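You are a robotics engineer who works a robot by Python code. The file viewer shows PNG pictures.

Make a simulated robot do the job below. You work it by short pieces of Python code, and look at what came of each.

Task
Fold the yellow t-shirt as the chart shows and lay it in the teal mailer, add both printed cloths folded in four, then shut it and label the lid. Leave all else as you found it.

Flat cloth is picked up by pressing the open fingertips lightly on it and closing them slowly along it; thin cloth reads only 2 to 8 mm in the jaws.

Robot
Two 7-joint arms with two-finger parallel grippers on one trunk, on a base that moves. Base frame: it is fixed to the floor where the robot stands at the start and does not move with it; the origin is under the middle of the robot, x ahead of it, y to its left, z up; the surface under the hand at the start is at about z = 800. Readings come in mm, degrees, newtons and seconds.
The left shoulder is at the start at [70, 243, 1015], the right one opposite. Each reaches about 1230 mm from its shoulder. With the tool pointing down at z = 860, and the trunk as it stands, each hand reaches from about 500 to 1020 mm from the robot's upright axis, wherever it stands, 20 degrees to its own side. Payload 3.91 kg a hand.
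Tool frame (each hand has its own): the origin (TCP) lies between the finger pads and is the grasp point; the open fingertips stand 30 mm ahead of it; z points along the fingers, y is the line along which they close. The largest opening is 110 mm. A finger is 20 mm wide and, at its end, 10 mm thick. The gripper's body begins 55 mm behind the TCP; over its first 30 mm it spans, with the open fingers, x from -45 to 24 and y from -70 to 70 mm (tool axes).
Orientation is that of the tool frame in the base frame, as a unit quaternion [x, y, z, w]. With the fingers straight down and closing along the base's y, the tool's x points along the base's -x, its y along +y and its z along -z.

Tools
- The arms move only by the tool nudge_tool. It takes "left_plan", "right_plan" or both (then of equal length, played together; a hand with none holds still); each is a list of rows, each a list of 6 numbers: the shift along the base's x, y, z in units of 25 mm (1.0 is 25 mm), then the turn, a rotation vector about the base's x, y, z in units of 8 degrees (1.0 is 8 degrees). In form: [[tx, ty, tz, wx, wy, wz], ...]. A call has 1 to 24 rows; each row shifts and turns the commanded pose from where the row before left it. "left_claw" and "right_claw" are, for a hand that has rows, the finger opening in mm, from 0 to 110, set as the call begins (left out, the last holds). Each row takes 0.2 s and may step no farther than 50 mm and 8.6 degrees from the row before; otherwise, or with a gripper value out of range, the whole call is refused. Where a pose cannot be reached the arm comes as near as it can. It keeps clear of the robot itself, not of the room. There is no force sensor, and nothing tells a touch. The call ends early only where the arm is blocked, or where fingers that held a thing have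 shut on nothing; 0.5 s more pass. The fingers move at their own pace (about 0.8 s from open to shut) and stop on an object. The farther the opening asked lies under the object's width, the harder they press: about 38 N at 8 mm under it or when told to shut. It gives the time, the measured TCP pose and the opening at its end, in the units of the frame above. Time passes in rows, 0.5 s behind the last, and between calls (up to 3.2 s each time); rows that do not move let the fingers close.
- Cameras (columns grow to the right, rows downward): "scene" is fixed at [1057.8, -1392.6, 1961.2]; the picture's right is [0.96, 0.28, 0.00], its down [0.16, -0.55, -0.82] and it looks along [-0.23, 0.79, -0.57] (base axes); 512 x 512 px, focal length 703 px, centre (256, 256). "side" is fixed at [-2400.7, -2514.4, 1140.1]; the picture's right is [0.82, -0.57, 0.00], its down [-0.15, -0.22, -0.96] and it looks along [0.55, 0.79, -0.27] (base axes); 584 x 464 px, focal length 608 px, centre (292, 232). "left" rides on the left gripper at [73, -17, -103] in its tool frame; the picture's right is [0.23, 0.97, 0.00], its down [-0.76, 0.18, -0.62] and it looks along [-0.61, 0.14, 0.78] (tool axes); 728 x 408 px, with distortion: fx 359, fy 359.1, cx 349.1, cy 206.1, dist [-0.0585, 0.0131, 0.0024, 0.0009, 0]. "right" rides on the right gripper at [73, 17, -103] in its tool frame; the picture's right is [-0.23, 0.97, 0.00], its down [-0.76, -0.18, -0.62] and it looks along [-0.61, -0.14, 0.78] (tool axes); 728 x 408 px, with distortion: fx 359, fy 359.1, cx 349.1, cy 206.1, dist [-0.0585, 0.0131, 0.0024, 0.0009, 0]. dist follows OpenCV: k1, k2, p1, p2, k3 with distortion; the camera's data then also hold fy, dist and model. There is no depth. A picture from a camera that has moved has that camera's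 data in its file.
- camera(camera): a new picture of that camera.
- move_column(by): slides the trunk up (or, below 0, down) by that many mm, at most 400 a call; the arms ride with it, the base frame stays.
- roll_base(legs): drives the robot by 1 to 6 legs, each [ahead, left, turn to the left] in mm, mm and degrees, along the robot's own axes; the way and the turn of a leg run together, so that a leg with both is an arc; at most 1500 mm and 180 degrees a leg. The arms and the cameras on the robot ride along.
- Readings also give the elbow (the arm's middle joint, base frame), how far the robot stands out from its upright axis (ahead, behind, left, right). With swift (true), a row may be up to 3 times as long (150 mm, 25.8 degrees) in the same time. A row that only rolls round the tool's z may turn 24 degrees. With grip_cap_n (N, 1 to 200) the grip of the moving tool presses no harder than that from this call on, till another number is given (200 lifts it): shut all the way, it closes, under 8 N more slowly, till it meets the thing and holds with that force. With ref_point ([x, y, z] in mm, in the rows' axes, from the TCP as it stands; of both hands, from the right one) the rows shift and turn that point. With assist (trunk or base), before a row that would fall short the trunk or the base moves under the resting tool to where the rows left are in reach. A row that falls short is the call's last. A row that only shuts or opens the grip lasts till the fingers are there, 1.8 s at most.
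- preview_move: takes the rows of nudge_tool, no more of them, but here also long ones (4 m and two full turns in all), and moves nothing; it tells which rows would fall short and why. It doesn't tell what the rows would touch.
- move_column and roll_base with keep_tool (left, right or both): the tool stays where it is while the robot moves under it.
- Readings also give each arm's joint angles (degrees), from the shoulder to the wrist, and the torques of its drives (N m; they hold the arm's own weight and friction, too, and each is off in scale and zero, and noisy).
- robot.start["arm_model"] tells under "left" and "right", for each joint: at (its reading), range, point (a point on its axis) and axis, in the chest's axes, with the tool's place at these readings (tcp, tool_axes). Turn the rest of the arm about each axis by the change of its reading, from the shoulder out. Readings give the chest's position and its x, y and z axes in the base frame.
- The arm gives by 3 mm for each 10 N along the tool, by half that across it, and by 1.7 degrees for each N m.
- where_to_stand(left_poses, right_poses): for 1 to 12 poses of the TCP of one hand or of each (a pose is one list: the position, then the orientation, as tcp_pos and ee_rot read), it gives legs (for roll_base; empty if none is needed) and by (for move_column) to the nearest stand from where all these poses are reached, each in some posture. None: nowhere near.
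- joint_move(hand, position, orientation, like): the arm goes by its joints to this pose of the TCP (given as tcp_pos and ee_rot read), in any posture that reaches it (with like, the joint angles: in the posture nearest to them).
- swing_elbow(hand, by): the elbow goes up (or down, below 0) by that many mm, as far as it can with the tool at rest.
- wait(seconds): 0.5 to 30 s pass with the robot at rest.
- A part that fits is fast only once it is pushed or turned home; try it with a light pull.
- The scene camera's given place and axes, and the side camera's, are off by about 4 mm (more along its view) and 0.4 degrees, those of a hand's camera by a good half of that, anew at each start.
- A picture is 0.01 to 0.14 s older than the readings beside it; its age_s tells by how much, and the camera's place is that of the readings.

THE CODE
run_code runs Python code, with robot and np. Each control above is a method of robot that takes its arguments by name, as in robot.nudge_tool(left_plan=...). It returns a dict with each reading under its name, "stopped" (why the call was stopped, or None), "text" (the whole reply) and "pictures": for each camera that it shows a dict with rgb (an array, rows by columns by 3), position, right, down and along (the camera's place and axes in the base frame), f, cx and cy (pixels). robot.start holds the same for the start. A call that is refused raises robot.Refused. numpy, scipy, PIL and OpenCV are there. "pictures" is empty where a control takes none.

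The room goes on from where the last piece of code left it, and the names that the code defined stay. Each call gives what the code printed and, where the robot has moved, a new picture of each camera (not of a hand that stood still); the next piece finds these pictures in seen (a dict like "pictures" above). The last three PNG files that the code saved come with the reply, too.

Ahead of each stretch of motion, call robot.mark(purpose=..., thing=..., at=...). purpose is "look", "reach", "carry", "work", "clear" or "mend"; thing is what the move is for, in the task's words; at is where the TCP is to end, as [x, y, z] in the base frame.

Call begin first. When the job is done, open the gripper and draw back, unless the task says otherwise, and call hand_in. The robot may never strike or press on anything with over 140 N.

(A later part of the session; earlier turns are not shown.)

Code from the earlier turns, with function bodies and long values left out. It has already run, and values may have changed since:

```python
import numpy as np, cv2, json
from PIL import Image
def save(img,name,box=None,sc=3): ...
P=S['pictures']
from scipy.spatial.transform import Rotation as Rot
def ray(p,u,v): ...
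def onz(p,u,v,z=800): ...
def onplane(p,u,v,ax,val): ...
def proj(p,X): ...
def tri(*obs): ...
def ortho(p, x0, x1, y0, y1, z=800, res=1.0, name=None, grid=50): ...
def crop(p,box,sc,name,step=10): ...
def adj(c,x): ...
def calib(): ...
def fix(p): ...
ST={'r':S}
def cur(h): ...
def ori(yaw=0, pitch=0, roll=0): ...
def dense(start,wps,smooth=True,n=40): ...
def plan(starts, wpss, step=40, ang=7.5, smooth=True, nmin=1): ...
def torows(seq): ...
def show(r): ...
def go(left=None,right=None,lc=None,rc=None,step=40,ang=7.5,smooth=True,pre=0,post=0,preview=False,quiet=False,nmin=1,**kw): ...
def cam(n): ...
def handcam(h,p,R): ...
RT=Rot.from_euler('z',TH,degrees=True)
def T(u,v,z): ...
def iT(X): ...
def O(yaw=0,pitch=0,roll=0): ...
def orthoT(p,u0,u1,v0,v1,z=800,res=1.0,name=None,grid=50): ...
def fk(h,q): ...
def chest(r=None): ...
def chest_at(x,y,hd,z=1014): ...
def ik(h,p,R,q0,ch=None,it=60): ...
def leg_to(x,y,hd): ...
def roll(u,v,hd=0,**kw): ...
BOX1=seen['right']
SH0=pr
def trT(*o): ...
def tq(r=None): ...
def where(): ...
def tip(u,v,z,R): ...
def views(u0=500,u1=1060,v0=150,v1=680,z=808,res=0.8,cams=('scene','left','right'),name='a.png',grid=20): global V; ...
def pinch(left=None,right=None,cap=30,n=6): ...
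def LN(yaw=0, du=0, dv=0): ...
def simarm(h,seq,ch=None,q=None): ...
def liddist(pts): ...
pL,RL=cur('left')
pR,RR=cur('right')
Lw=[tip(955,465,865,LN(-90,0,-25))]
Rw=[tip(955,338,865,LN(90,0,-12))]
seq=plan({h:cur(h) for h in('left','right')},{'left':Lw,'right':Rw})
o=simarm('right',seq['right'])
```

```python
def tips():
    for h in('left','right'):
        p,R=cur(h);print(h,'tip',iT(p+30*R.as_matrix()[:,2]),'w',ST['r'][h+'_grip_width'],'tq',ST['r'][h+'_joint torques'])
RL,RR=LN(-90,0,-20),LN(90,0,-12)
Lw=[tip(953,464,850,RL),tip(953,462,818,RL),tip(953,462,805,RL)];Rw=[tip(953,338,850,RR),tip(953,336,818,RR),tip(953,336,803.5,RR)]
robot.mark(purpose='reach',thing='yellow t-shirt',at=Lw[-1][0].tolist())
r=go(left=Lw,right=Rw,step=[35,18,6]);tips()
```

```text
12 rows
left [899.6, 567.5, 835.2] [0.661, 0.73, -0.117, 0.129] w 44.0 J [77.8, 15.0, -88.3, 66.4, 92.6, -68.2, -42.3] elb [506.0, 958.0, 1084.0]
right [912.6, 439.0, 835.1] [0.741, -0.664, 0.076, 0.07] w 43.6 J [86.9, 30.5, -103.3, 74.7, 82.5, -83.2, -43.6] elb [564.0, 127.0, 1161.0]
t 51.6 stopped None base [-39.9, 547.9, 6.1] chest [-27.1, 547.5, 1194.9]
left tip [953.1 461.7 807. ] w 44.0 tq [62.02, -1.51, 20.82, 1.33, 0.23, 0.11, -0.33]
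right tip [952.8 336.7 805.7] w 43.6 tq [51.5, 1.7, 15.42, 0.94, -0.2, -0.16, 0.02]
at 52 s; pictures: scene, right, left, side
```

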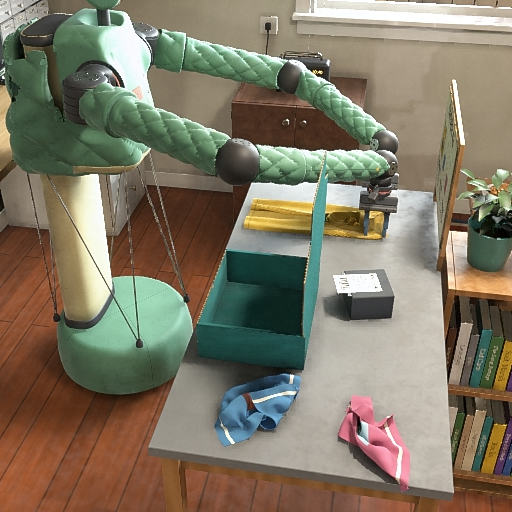

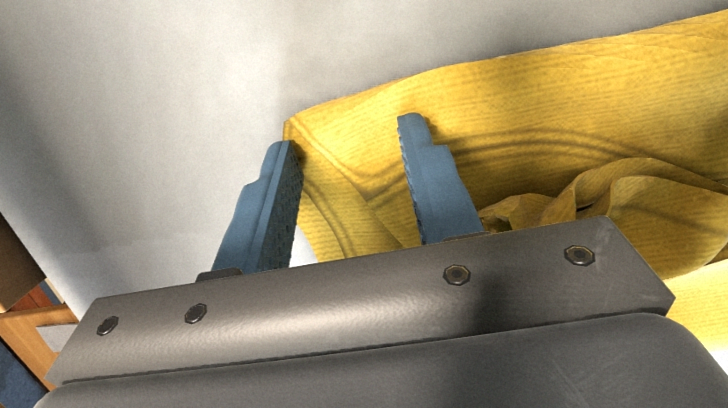

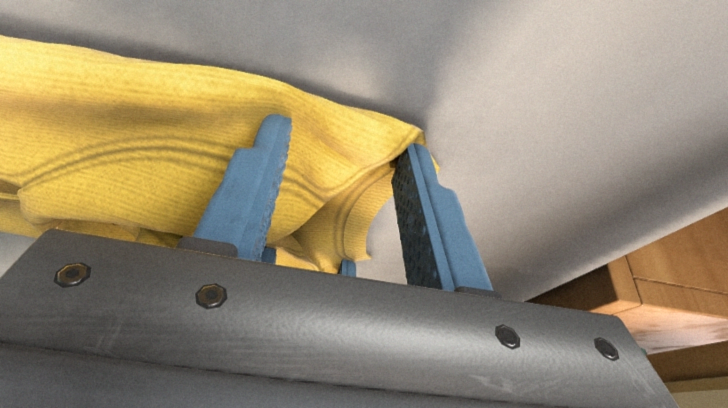

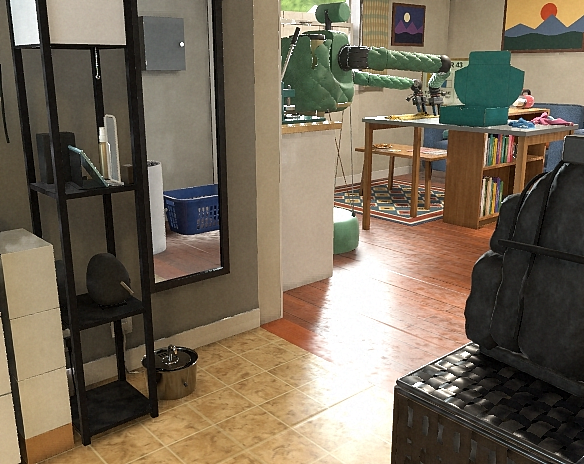

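```python
robot.mark(purpose='work',thing='yellow t-shirt',at=T(620,465,870).tolist())
pinch(1,1);tips()
views(v0=230,v1=600,res=0.7,grid=20)
```

```text
pinch None 4.0 5.0
left tip [952.6 461.6 806.9] w 4.0 tq [63.38, 0.01, 20.58, 1.16, -0.04, 0.11, -0.25]
right tip [953.1 337.  805.8] w 5.0 tq [50.51, 2.36, 14.36, 1.13, -0.34, 0.0, 0.02]
at 54 s; pictures: scene, right, left, side, a.png
```

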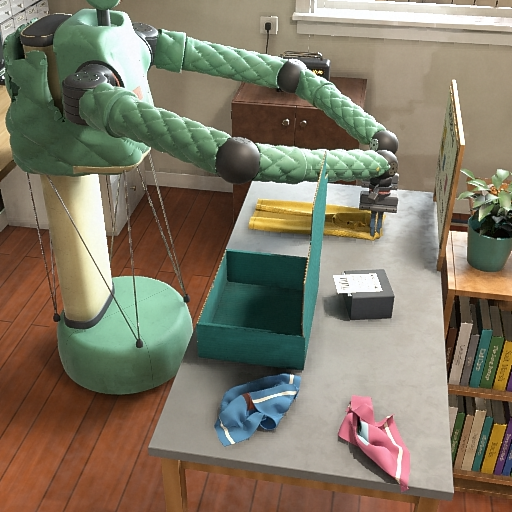

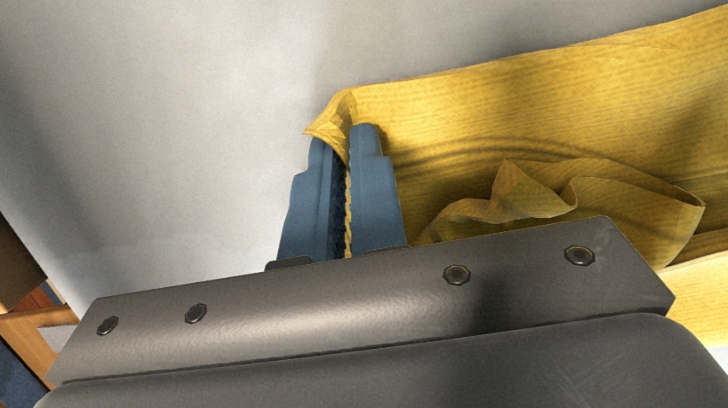

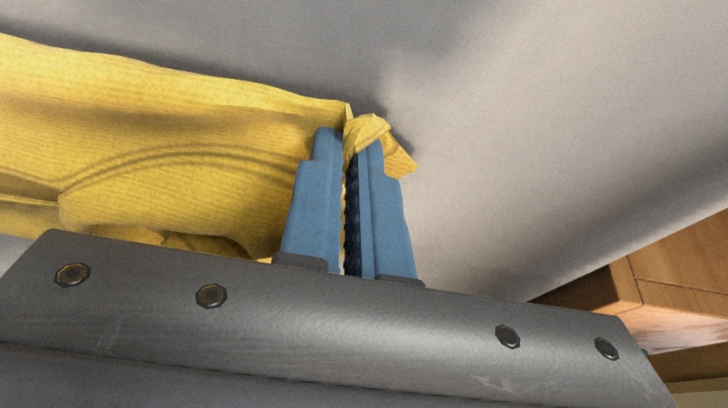

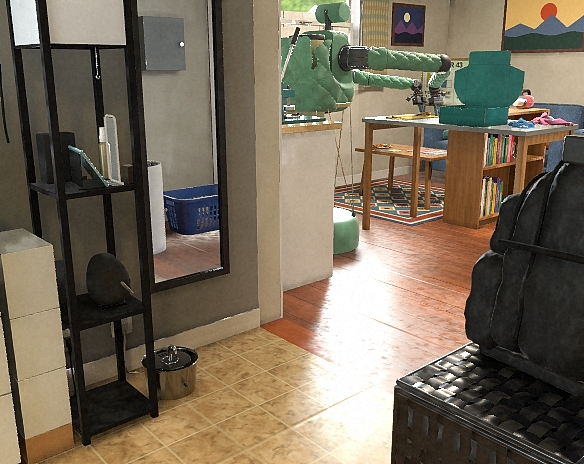

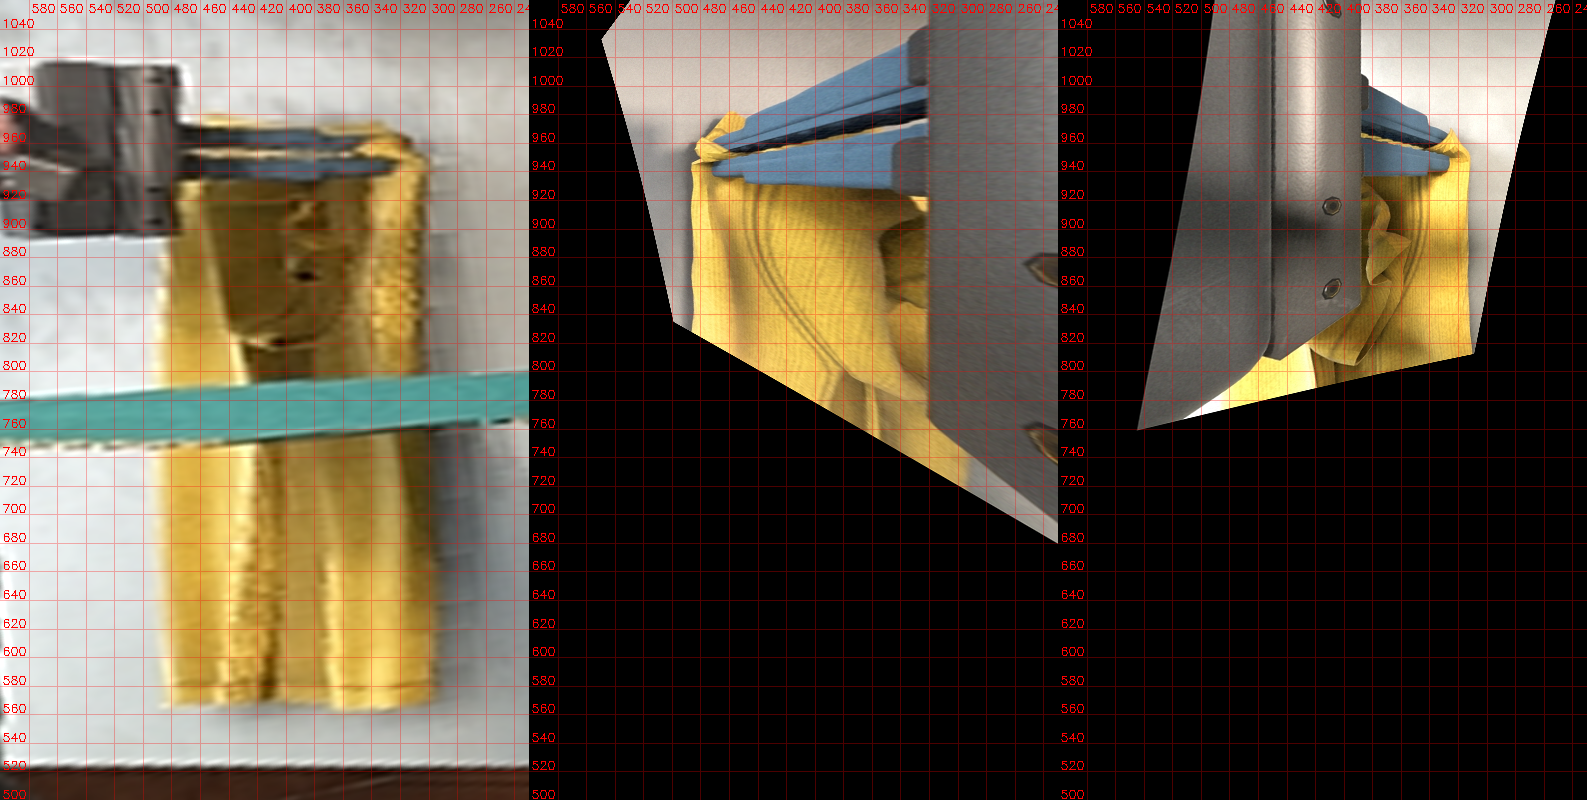

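```python
arc=[(940,850,3),(892,922,10),(800,960,18),(712,935,26),(656,884,32),(630,846,35)]
Lw=[tip(u,462,z,LN(-90,d,-20)) for u,z,d in arc];Rw=[tip(u,337,z,LN(90,d,-12)) for u,z,d in arc]
r=go(left=Lw,right=Rw,step=28,grip_cap_n=200);tips()
views(u0=500,u1=900,v0=230,v1=600,res=0.6,grid=20,z=815)
crop(V['scene'],(235,170,400,250),8,'c.png',10)
```

```text
17 rows
left [562.6, 532.6, 867.9] [0.668, 0.663, 0.107, 0.321] w 3.6 J [77.9, 29.6, -100.8, 128.3, 32.2, -71.0, 12.8] elb [448.0, 1084.0, 1086.0]
right [574.7, 402.1, 867.5] [0.684, -0.658, 0.274, -0.156] w 4.6 J [88.5, 52.0, -113.4, 137.3, 35.8, -88.4, 7.8] elb [459.0, -48.0, 1172.0]
t 58.9 stopped None base [-39.9, 547.8, 6.1] chest [-30.1, 546.8, 1194.7]
left tip [630.4 461.6 844.8] w 3.6 tq [48.89, 1.15, 22.6, 2.92, -0.6, 0.0, -0.33]
right tip [629.8 334.7 843.5] w 4.6 tq [34.92, 2.88, 14.02, 6.09, -0.86, -0.6, 0.01]
c.png box (235, 170, 400, 250) scale 8
at 59 s; pictures: scene, right, left, side, a.png, c.png
```

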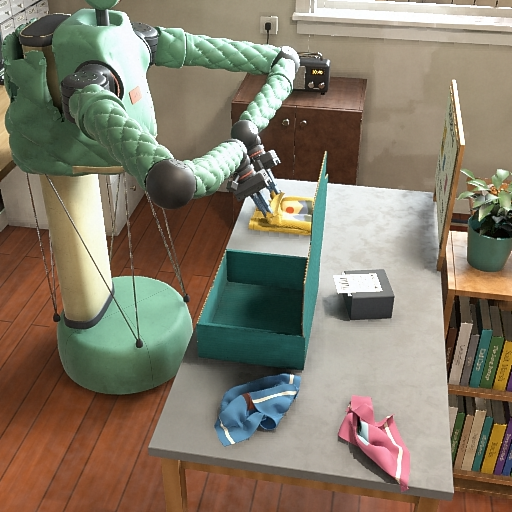

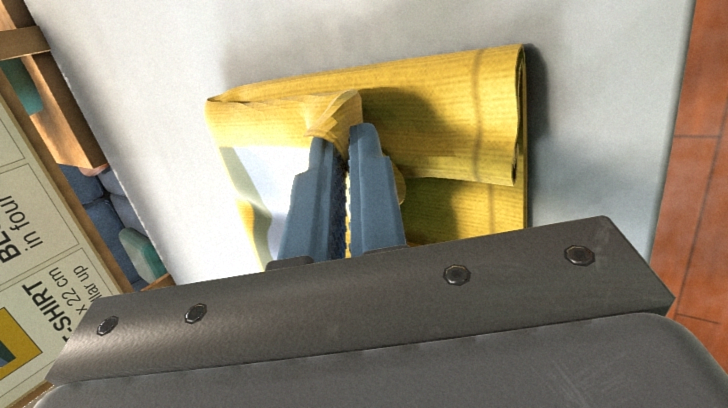

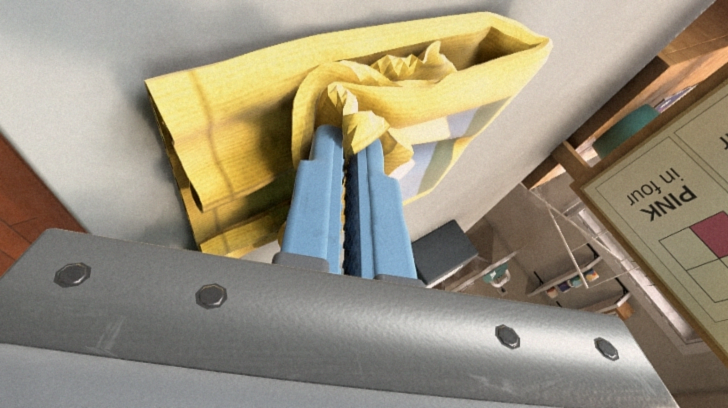

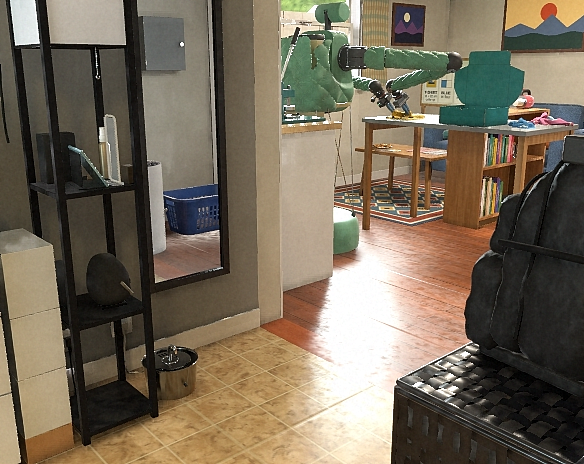

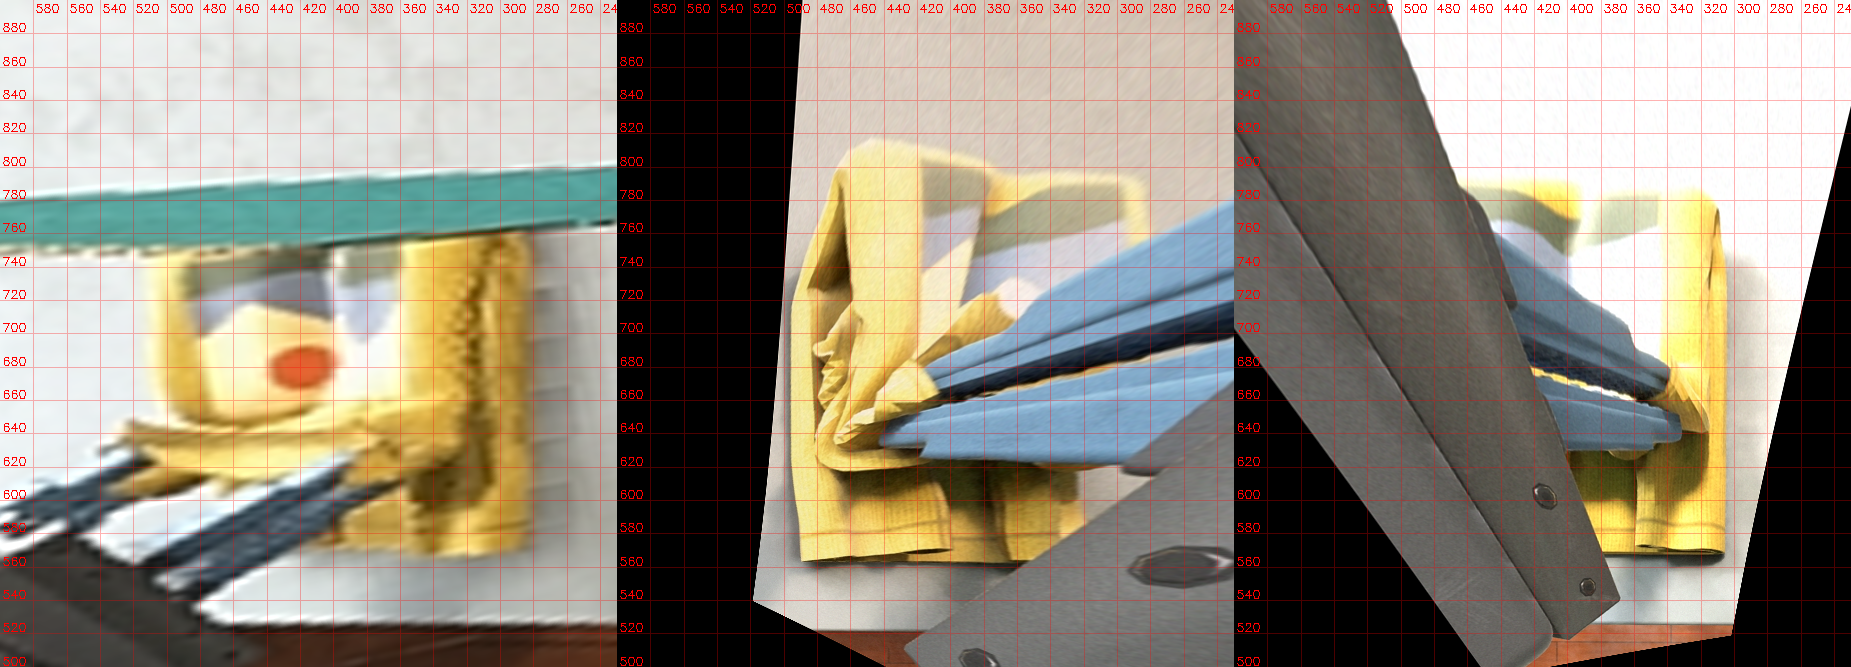

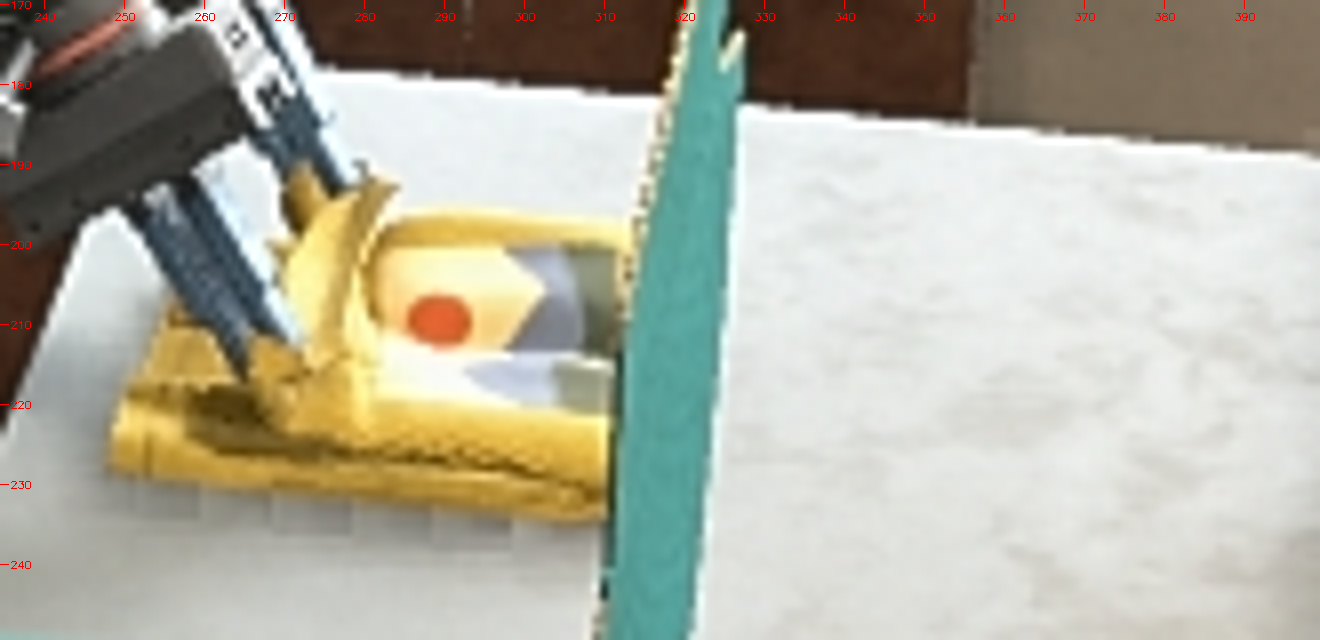

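```python
RL,RR=LN(-90,35,-20),LN(90,35,-12)
robot.mark(purpose='clear',thing='yellow t-shirt',at=tip(590,462,880,RL)[0].tolist())
r=go(left=[tip(620,462,846,RL)],right=[tip(620,336,845,RR)],lc=34,rc=34,nmin=3,quiet=True)
Lw=[tip(585,462,850,RL),tip(580,462,895,LN(-90,28,-20)),tip(700,462,915,LN(-90,10,-20))]
Rw=[tip(585,336,850,RR),tip(580,336,895,LN(90,28,-12)),tip(700,336,915,LN(90,10,-12))]
r=go(left=Lw,right=Rw,step=[16,25,35]);tips()
views(u0=500,u1=900,v0=230,v1=600,res=0.6,grid=20,z=815)
crop(V['scene'],(235,170,400,250),8,'c.png',10)
```

```text
9 rows
left [644.0, 541.7, 941.2] [0.667, 0.718, -0.052, 0.189] w 33.6 J [83.4, 29.7, -90.5, 114.3, 74.5, -67.6, -5.8] elb [457.0, 1085.0, 1138.0]
right [656.6, 412.6, 942.7] [0.73, -0.67, 0.136, 0.001] w 33.6 J [96.3, 49.2, -104.7, 121.9, 74.4, -87.8, -14.4] elb [477.0, -26.0, 1226.0]
t 63.1 stopped None base [-39.9, 547.9, 6.1] chest [-28.8, 547.0, 1193.1]
left tip [701.3 462.2 913.5] w 33.6 tq [53.57, -0.56, 26.1, 0.03, -0.34, 0.34, -0.28]
right tip [700.9 336.8 913.8] w 33.6 tq [40.36, -0.52, 17.54, 1.69, -0.49, -0.35, 0.05]
c.png box (235, 170, 400, 250) scale 8
at 63 s; pictures: scene, right, left, side, a.png, c.png
```

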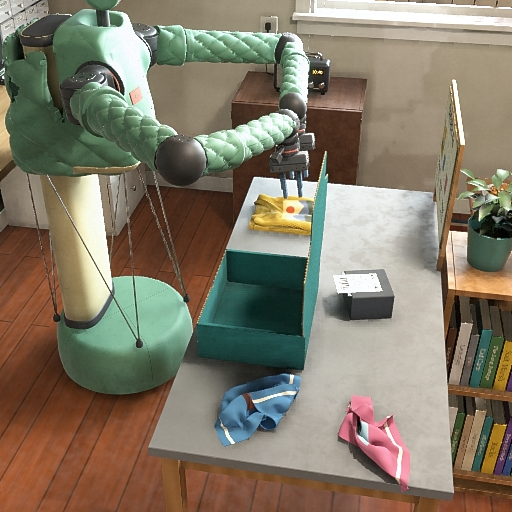

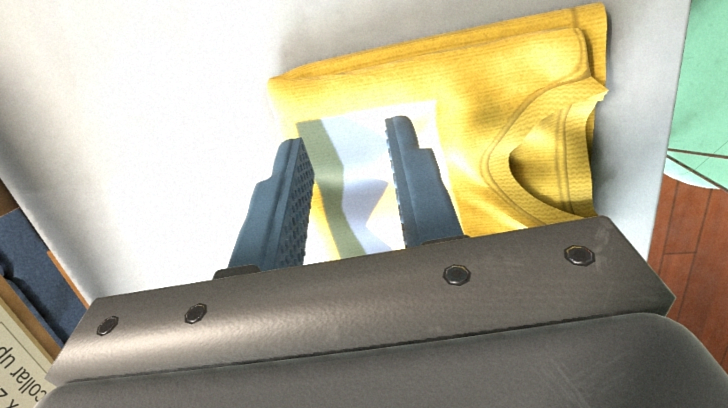

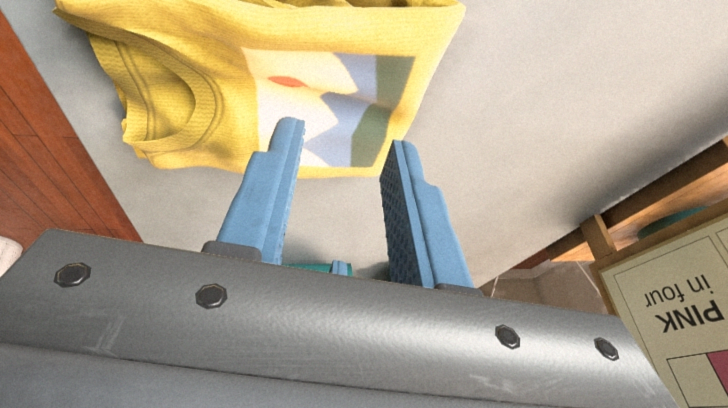

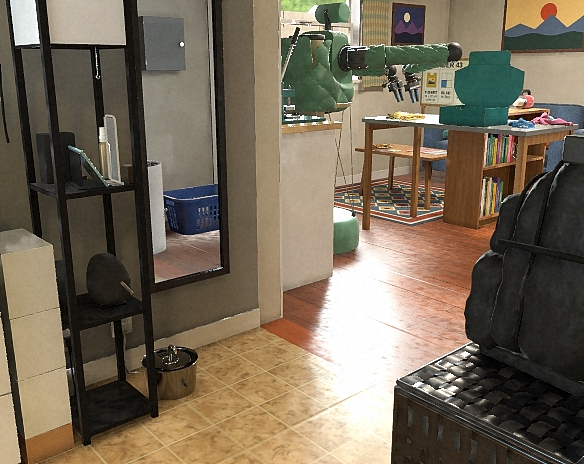

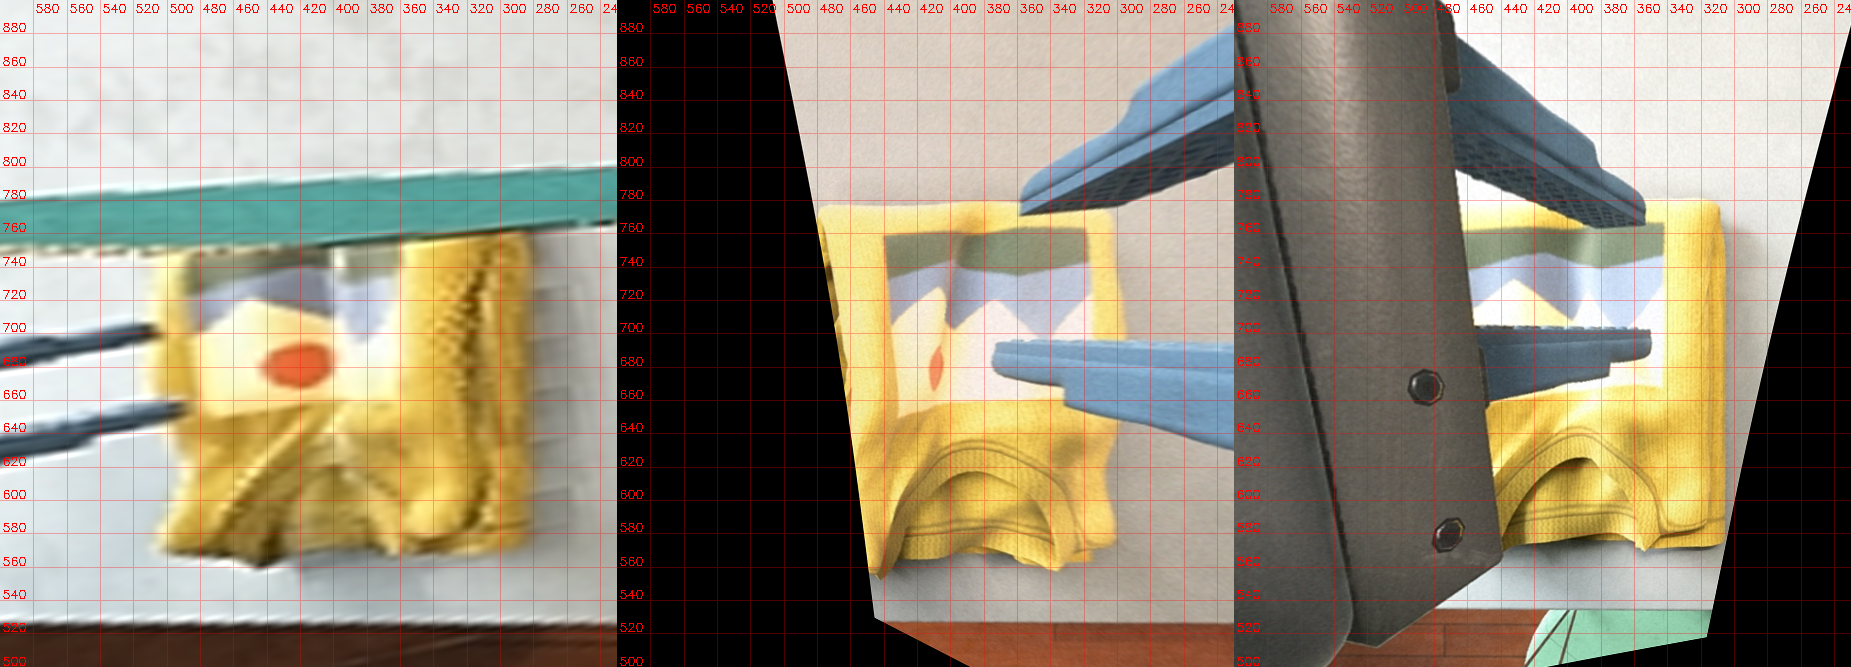

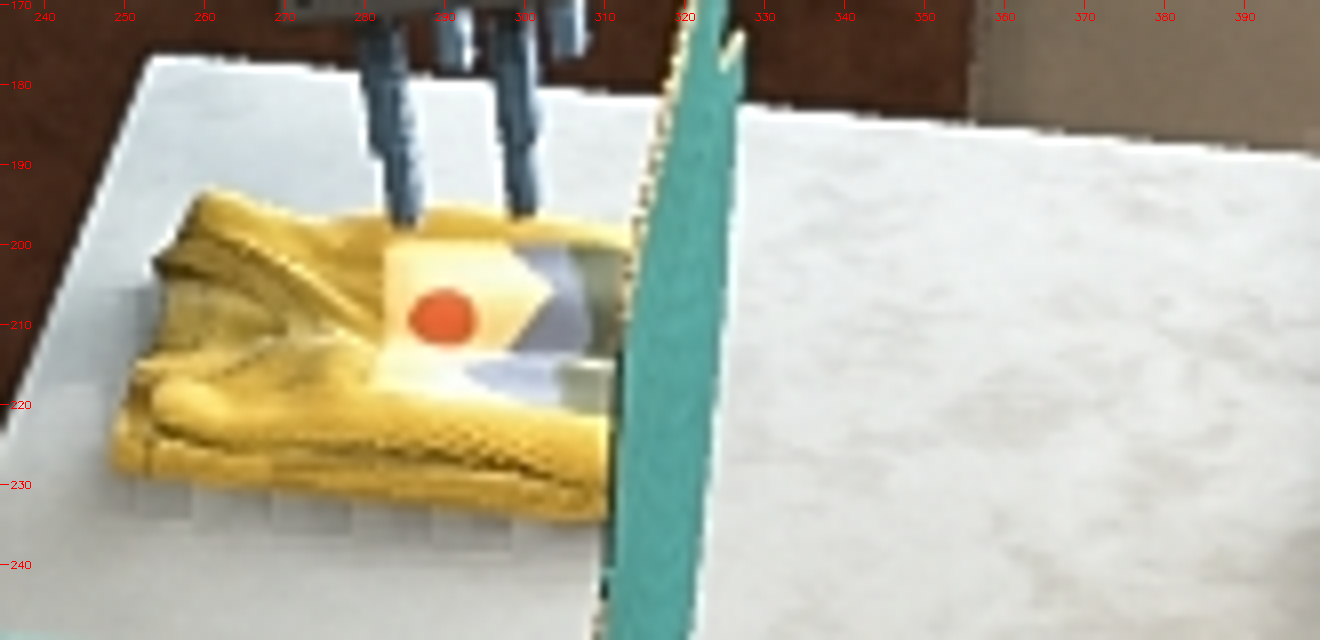

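```python
tips()
RL,RR=LN(-90,-5,-20),LN(90,-5,-12)
Lw=[tip(757,462,860,RL),tip(758,460,824,RL),tip(758,460,808,RL)];Rw=[tip(757,337,860,RR),tip(758,336,822,RR),tip(758,336,806,RR)]
robot.mark(purpose='reach',thing='yellow t-shirt',at=Lw[-1][0].tolist())
r=go(left=Lw,right=Rw,step=[35,18,6],lc=52,rc=52);tips()
```

```text
left tip [701.3 462.2 913.5] w 33.6 tq [53.57, -0.56, 26.1, 0.03, -0.34, 0.34, -0.28]
right tip [700.9 336.8 913.8] w 33.6 tq [40.36, -0.52, 17.54, 1.69, -0.49, -0.35, 0.05]
8 rows
left [708.4, 546.2, 836.5] [0.653, 0.736, -0.15, 0.096] w 51.6 J [76.7, 25.2, -91.2, 96.1, 88.8, -67.4, -20.8] elb [467.0, 1047.0, 1079.1]
right [721.7, 419.1, 836.7] [0.74, -0.662, 0.048, 0.106] w 51.6 J [89.3, 41.8, -107.2, 103.3, 83.9, -86.1, -27.4] elb [518.0, 30.0, 1180.0]
t 65.2 stopped None base [-39.9, 547.9, 6.1] chest [-28.6, 547.3, 1195.0]
left tip [758.1 460.3 808.4] w 51.6 tq [56.36, -0.37, 23.81, 1.4, -0.18, 0.14, -0.25]
right tip [758.2 336.3 807.5] w 51.6 tq [43.89, 1.67, 16.31, 1.54, -0.48, -0.19, 0.02]
at 65 s; pictures: scene, right, left, side
```

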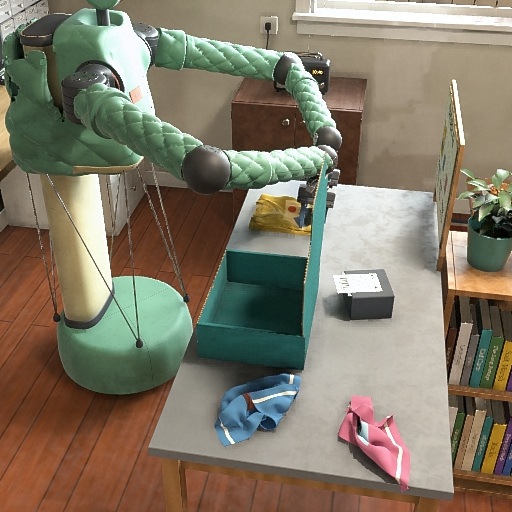

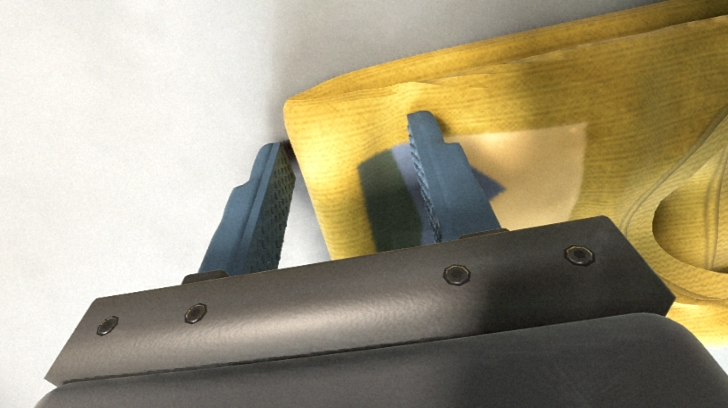

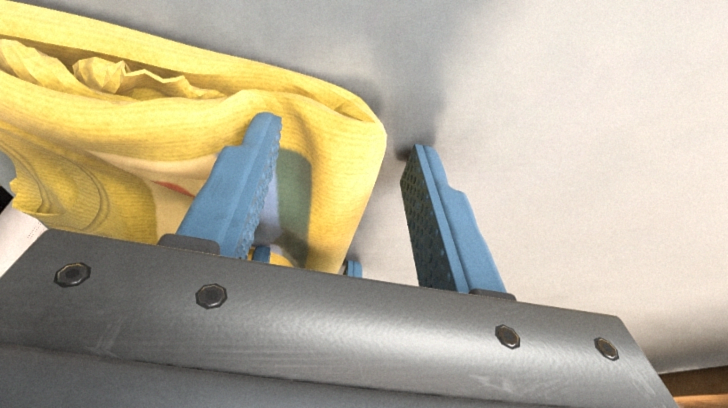

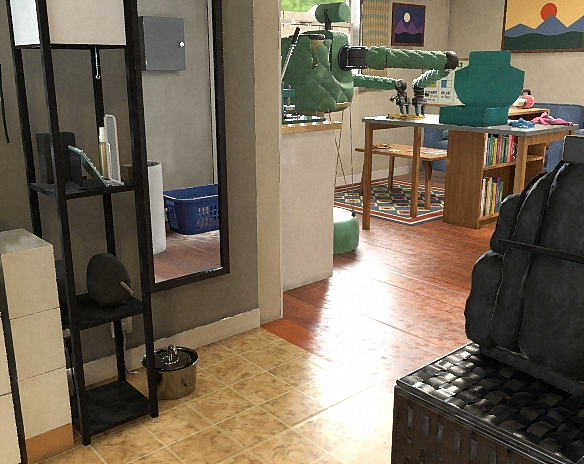

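```python
robot.mark(purpose='carry',thing='yellow t-shirt',at=T(560,470,1160).tolist())
pinch(1,1)
arc=[(752,850,0),(715,945,8),(640,1030,12),(590,1135,15)]
Lw=[tip(u,460,z,LN(-90,d,-20)) for u,z,d in arc];Rw=[tip(u,336,z,LN(90,d,-12)) for u,z,d in arc]
if min(ST['r']['left_grip_width'],ST['r']['right_grip_width'])>1.5:
    r=go(left=Lw,right=Rw,step=[18,25,28,28],grip_cap_n=200);tips()
crop(cam('scene'),(200,60,360,260),6,'a.png',20)
crop(cam('side'),(350,20,470,130),8,'b.png',20)
```

```text
pinch None 7.8 9.0
15 rows
left [531.3, 527.1, 1160.4] [0.672, 0.709, -0.017, 0.213] w 7.4 J [98.8, 29.4, -80.7, 127.2, 86.6, -78.6, 6.4] elb [454.0, 1083.0, 1276.0]
right [541.5, 399.3, 1161.7] [0.72, -0.673, 0.165, -0.023] w 8.0 J [112.7, 53.9, -93.8, 135.4, 92.9, -100.9, -7.9] elb [423.0, -62.0, 1328.0]
t 72.6 stopped None base [-39.9, 547.8, 6.1] chest [-30.2, 546.7, 1194.5]
left tip [ 590.   459.6 1133.1] w 7.4 tq [49.15, -0.94, 23.53, -4.59, -0.41, 0.34, -0.22]
right tip [ 587.1  335.  1133.4] w 8.0 tq [33.96, -6.21, 15.31, -3.69, -0.53, -0.43, 0.04]
a.png box (200, 60, 360, 260) scale 6
b.png box (350, 20, 470, 130) scale 8
at 73 s; pictures: scene, right, left, side, a.png, b.png
```

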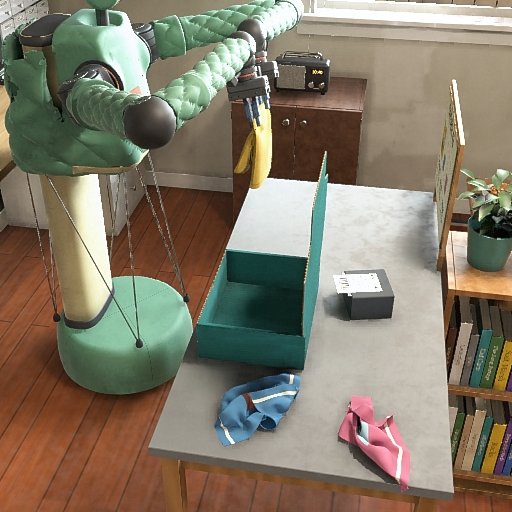

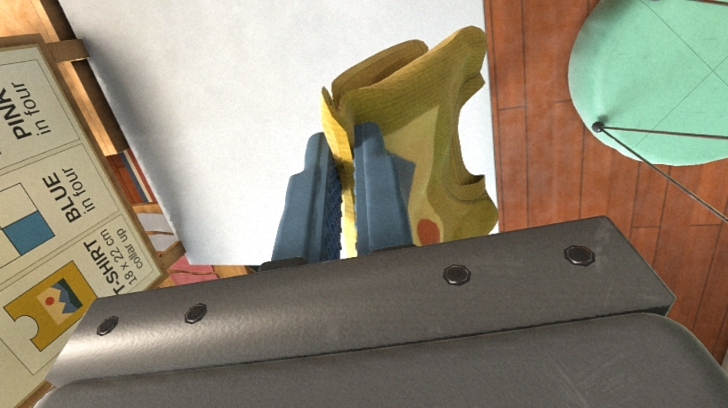

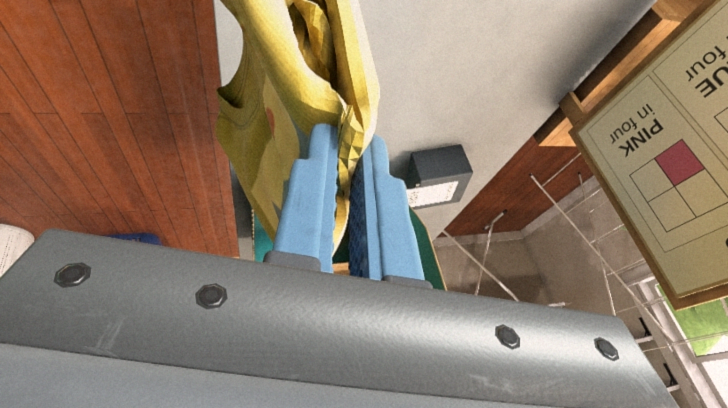

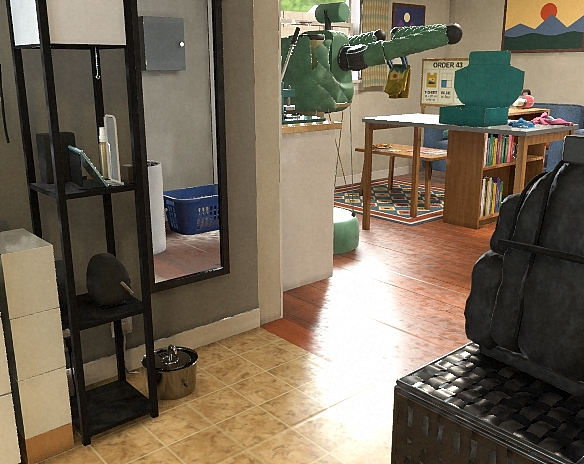

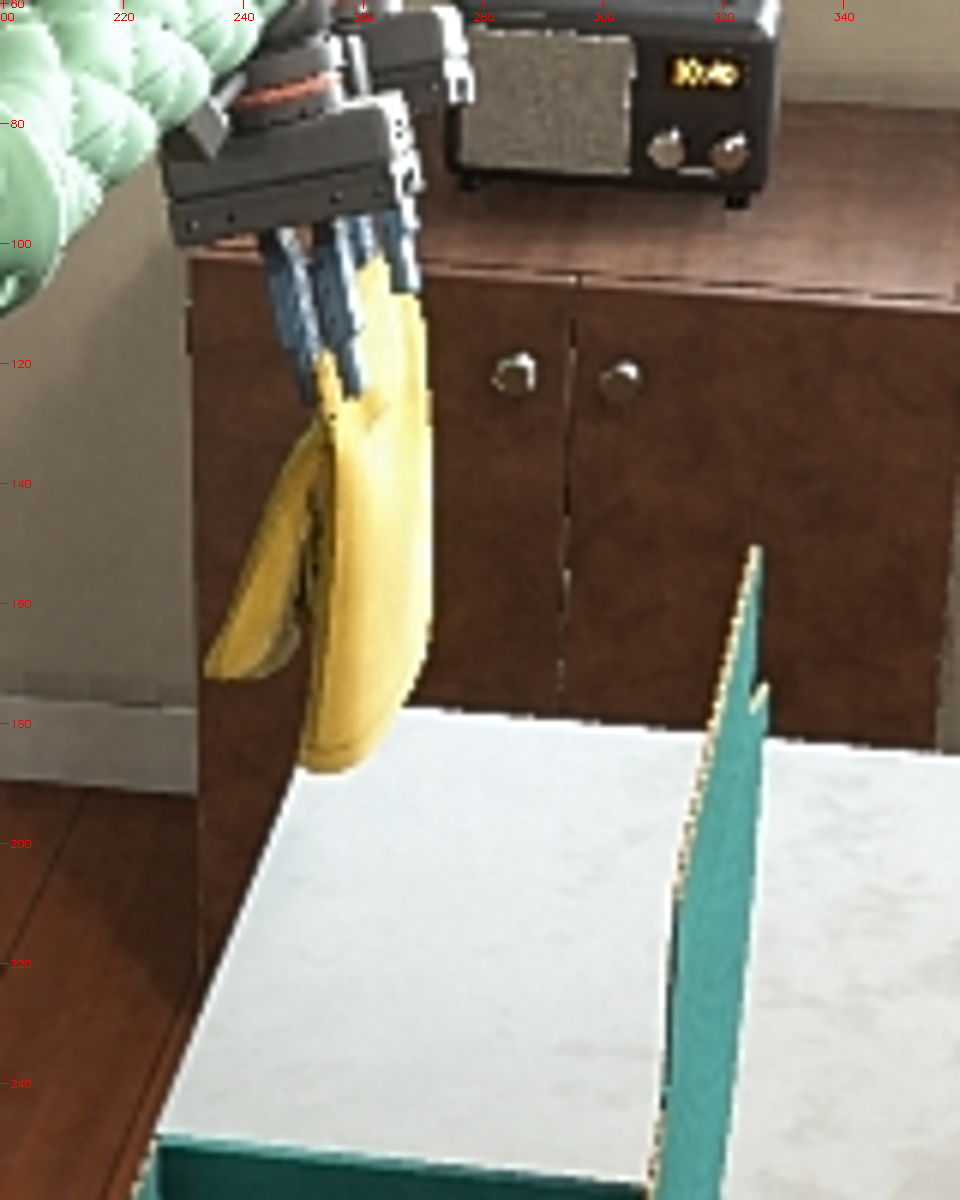

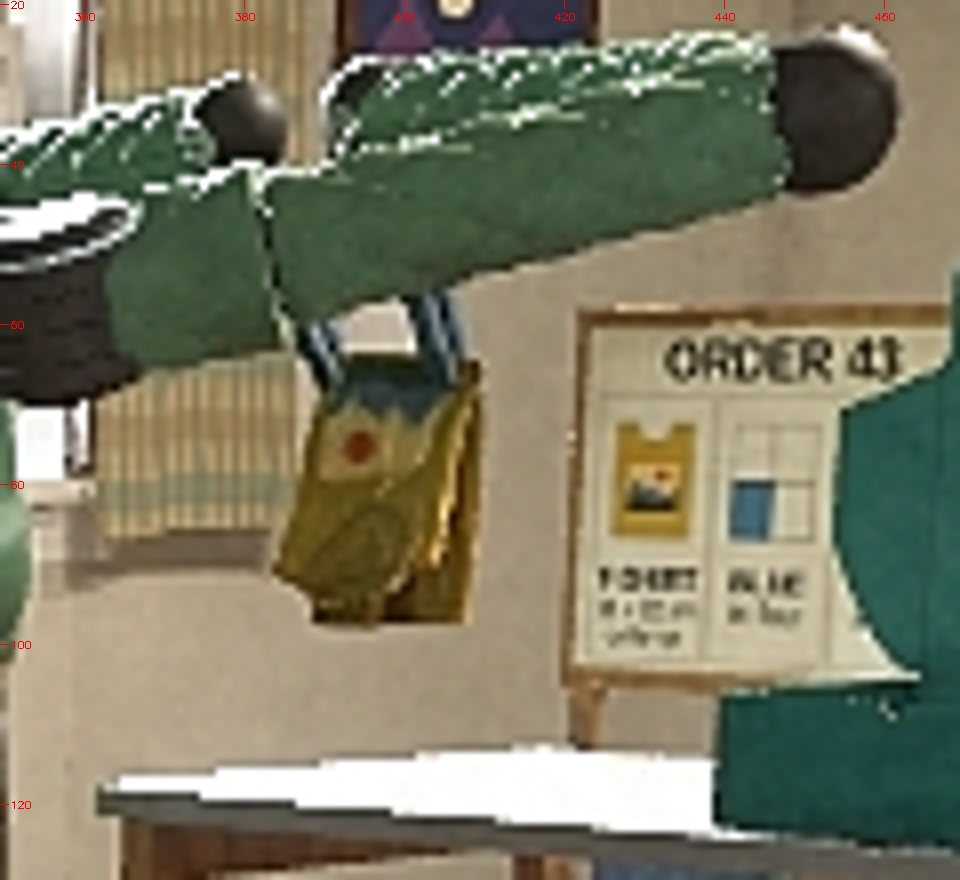

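```python
for n,uv,z in [('inner floor far right',(320,190),803),('inner floor far left',(612,113),803),('top far right',(305,262),900),('top far right inner',(313,261),900),('top far left inner',(690,175),900)]:
    print(n,iT(onz(BOX1,*uv,z)))
print(trT((BOX1,305,262),(P['right'],477,232)))
print(trT((BOX1,692,175),(P['left'],176,225)),trT((BOX1,692,175),(SH0,177,156)))
robot.mark(purpose='carry',thing='yellow t-shirt',at=T(575,-50,1160).tolist())
roll(15,28,0);tips()
V={n:cam(n) for n in('scene','left','right')}
Image.fromarray(np.hstack([orthoT(V[n],480,900,-330,90,900,0.7,None,20) for n in V])).save('a.png')
```

```text
inner floor far right [ 804.9 -269.8  803. ]
inner floor far left [803.   25.7 803. ]
top far right [ 810.6 -279.2  900. ]
top far right inner [ 811.6 -272.   900. ]
top far left inner [810.5  30.  900. ]
(array([ 810.5, -279.1,  900.3]), [0.1, 0.1])
(array([813.9,  32.3, 901.2]), [2.9, 2.9]) (array([814.9,  34.9, 896.4]), [0.3, 0.3])
left [585.8, 2.2, 1160.1] [0.675, 0.706, -0.019, 0.213] w 7.4 J [98.8, 29.6, -80.6, 127.4, 86.6, -78.5, 6.5] elb [513.0, 558.0, 1276.0]
right [595.5, -126.2, 1162.3] [0.718, -0.676, 0.165, -0.022] w 8.0 J [112.8, 53.8, -93.8, 135.4, 92.9, -100.9, -7.9] elb [475.0, -587.0, 1328.0]
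t 76.8 stopped None base [14.6, 23.7, 6.0] chest [25.0, 25.1, 1194.6]
left tip [ 590.2  -68.3 1132.8] w 7.4 tq [50.12, -0.92, 23.34, -5.12, -0.53, 0.22, -0.32]
right tip [ 586.7 -193.3 1134. ] w 8.0 tq [32.82, -5.9, 14.58, -3.08, -0.75, -0.36, 0.1]
at 77 s; pictures: scene, right, left, side, a.png
```

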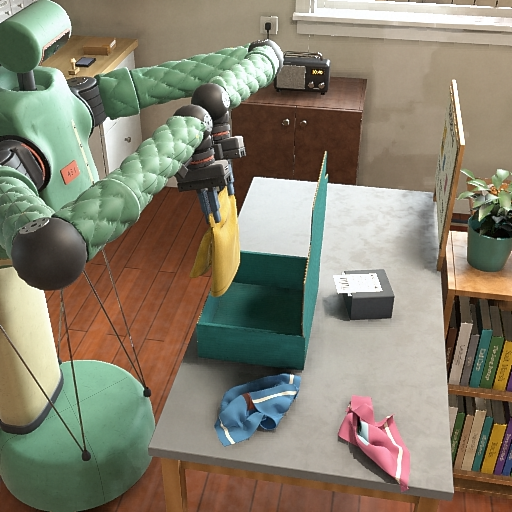

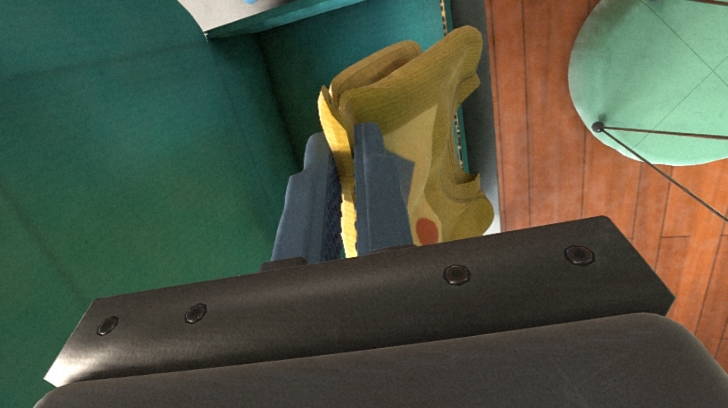

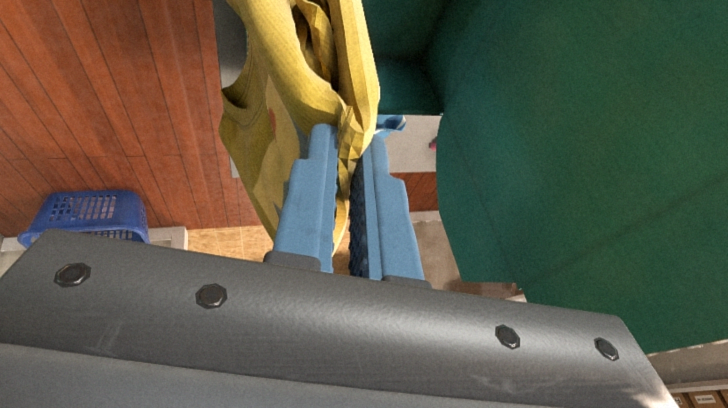

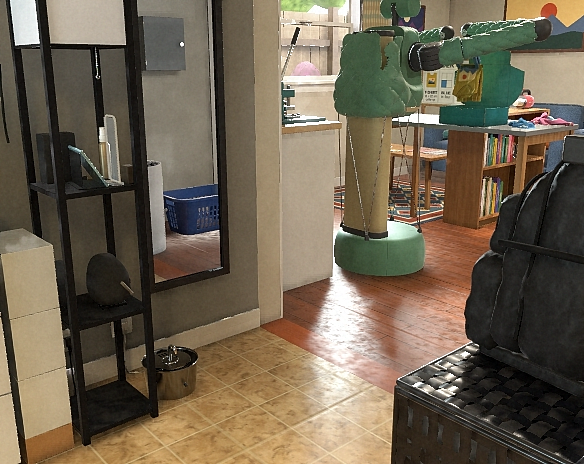

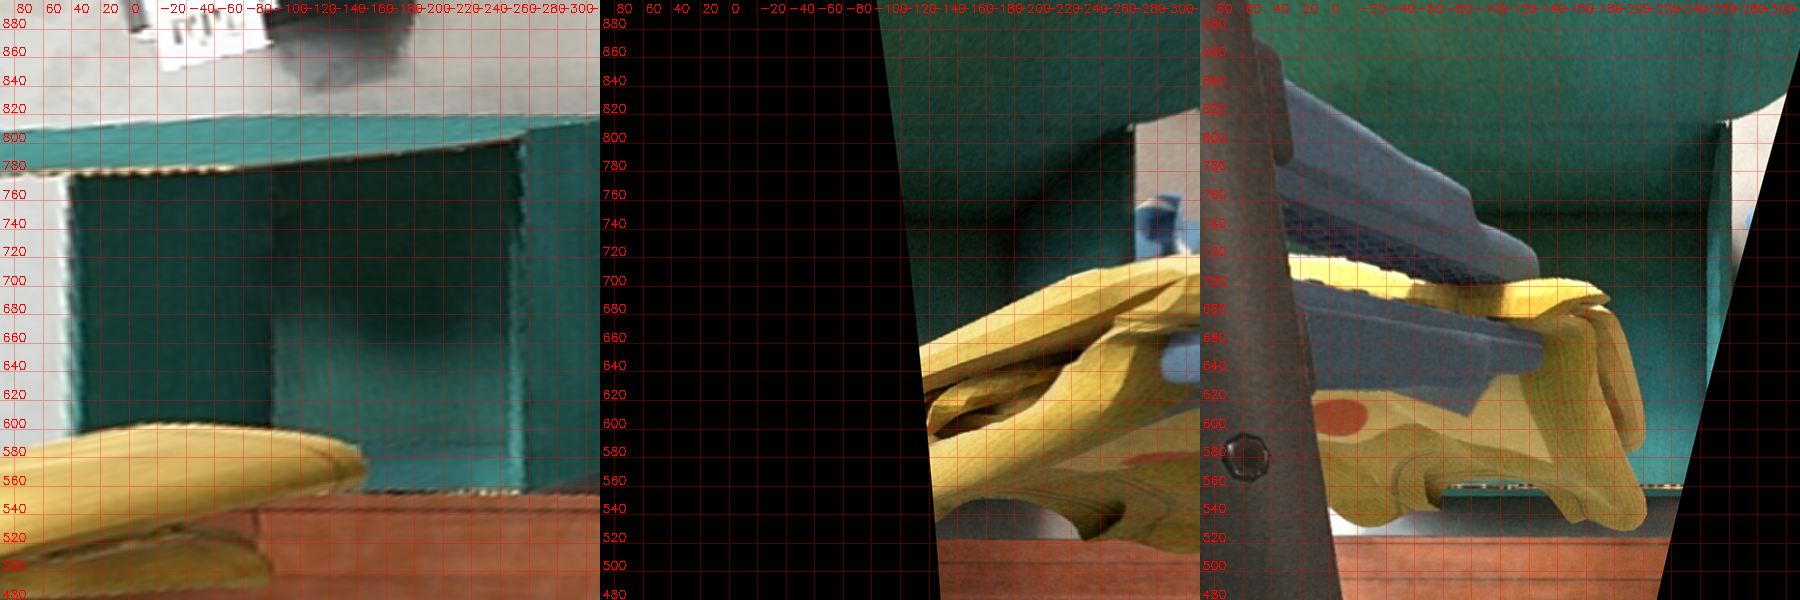

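```python
arc=[(556,1090,6,-14),(578,1048,9,-10),(650,975,15,-6),(722,905,21,-5),(764,855,24,-5),(774,830,25,-5)]
Lw=[tip(u,-68,z,LN(-90,d,dv)) for u,z,d,dv in arc];Rw=[tip(u,-192,z,LN(90,d,dv+8)) for u,z,d,dv in arc]
seq=plan({h:cur(h) for h in('left','right')},{'left':Lw,'right':Rw})
for h in seq:
    o=simarm(h,seq[h]);print(h,[round(liddist(x[2])) for x in o],o[-1][0],max(x[0][3] for x in o))
rr=go(left=Lw,right=Rw,step=[25,25,25,22,18,14],preview=True)
if 'every row is in reach' in rr['text']:
    robot.mark(purpose='carry',thing='yellow t-shirt',at=Lw[-1][0].tolist())
    r=go(left=Lw,right=Rw,step=[25,25,25,22,18,14]);tips()
V={n:cam(n) for n in('scene','left','right')}
Image.fromarray(np.hstack([orthoT(V[n],480,900,-330,90,812,0.7,None,20) for n in V])).save('a.png')
```

```text
left [285, 284, 268, 250, 231, 213, 193, 173, 153, 133, 122] [  85.4   21.5 -103.   105.1   56.1  -71.1    0.9] 126.97101136190287
right [298, 295, 278, 257, 235, 214, 194, 173, 153, 133, 122] [  85.8   52.5 -104.1  115.9   56.1  -63.7  -17. ] 136.29127700423354
18 rows; every row is in reach
18 rows
left [763.2, 10.6, 858.3] [0.662, 0.717, 0.131, 0.176] w 7.2 J [86.0, 21.7, -102.5, 106.7, 56.0, -72.0, 1.7] elb [552.0, 494.0, 1148.0]
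right [778.4, -117.4, 856.5] [0.729, -0.648, 0.127, -0.178] w 8.0 J [86.2, 53.3, -103.6, 117.4, 55.7, -64.6, -16.9] elb [502.0, -582.0, 1160.0]
t 83.1 stopped None base [14.5, 23.9, 6.0] chest [26.4, 23.3, 1191.5]
left tip [772.8 -70.6 831.2] w 7.2 tq [56.53, -0.05, 25.16, 0.46, -0.54, 0.02, -0.36]
right tip [ 774.9 -195.2  829.4] w 8.0 tq [39.73, 3.95, 17.9, 3.39, -0.82, -0.23, 0.02]
at 83 s; pictures: scene, right, left, side, a.png
```

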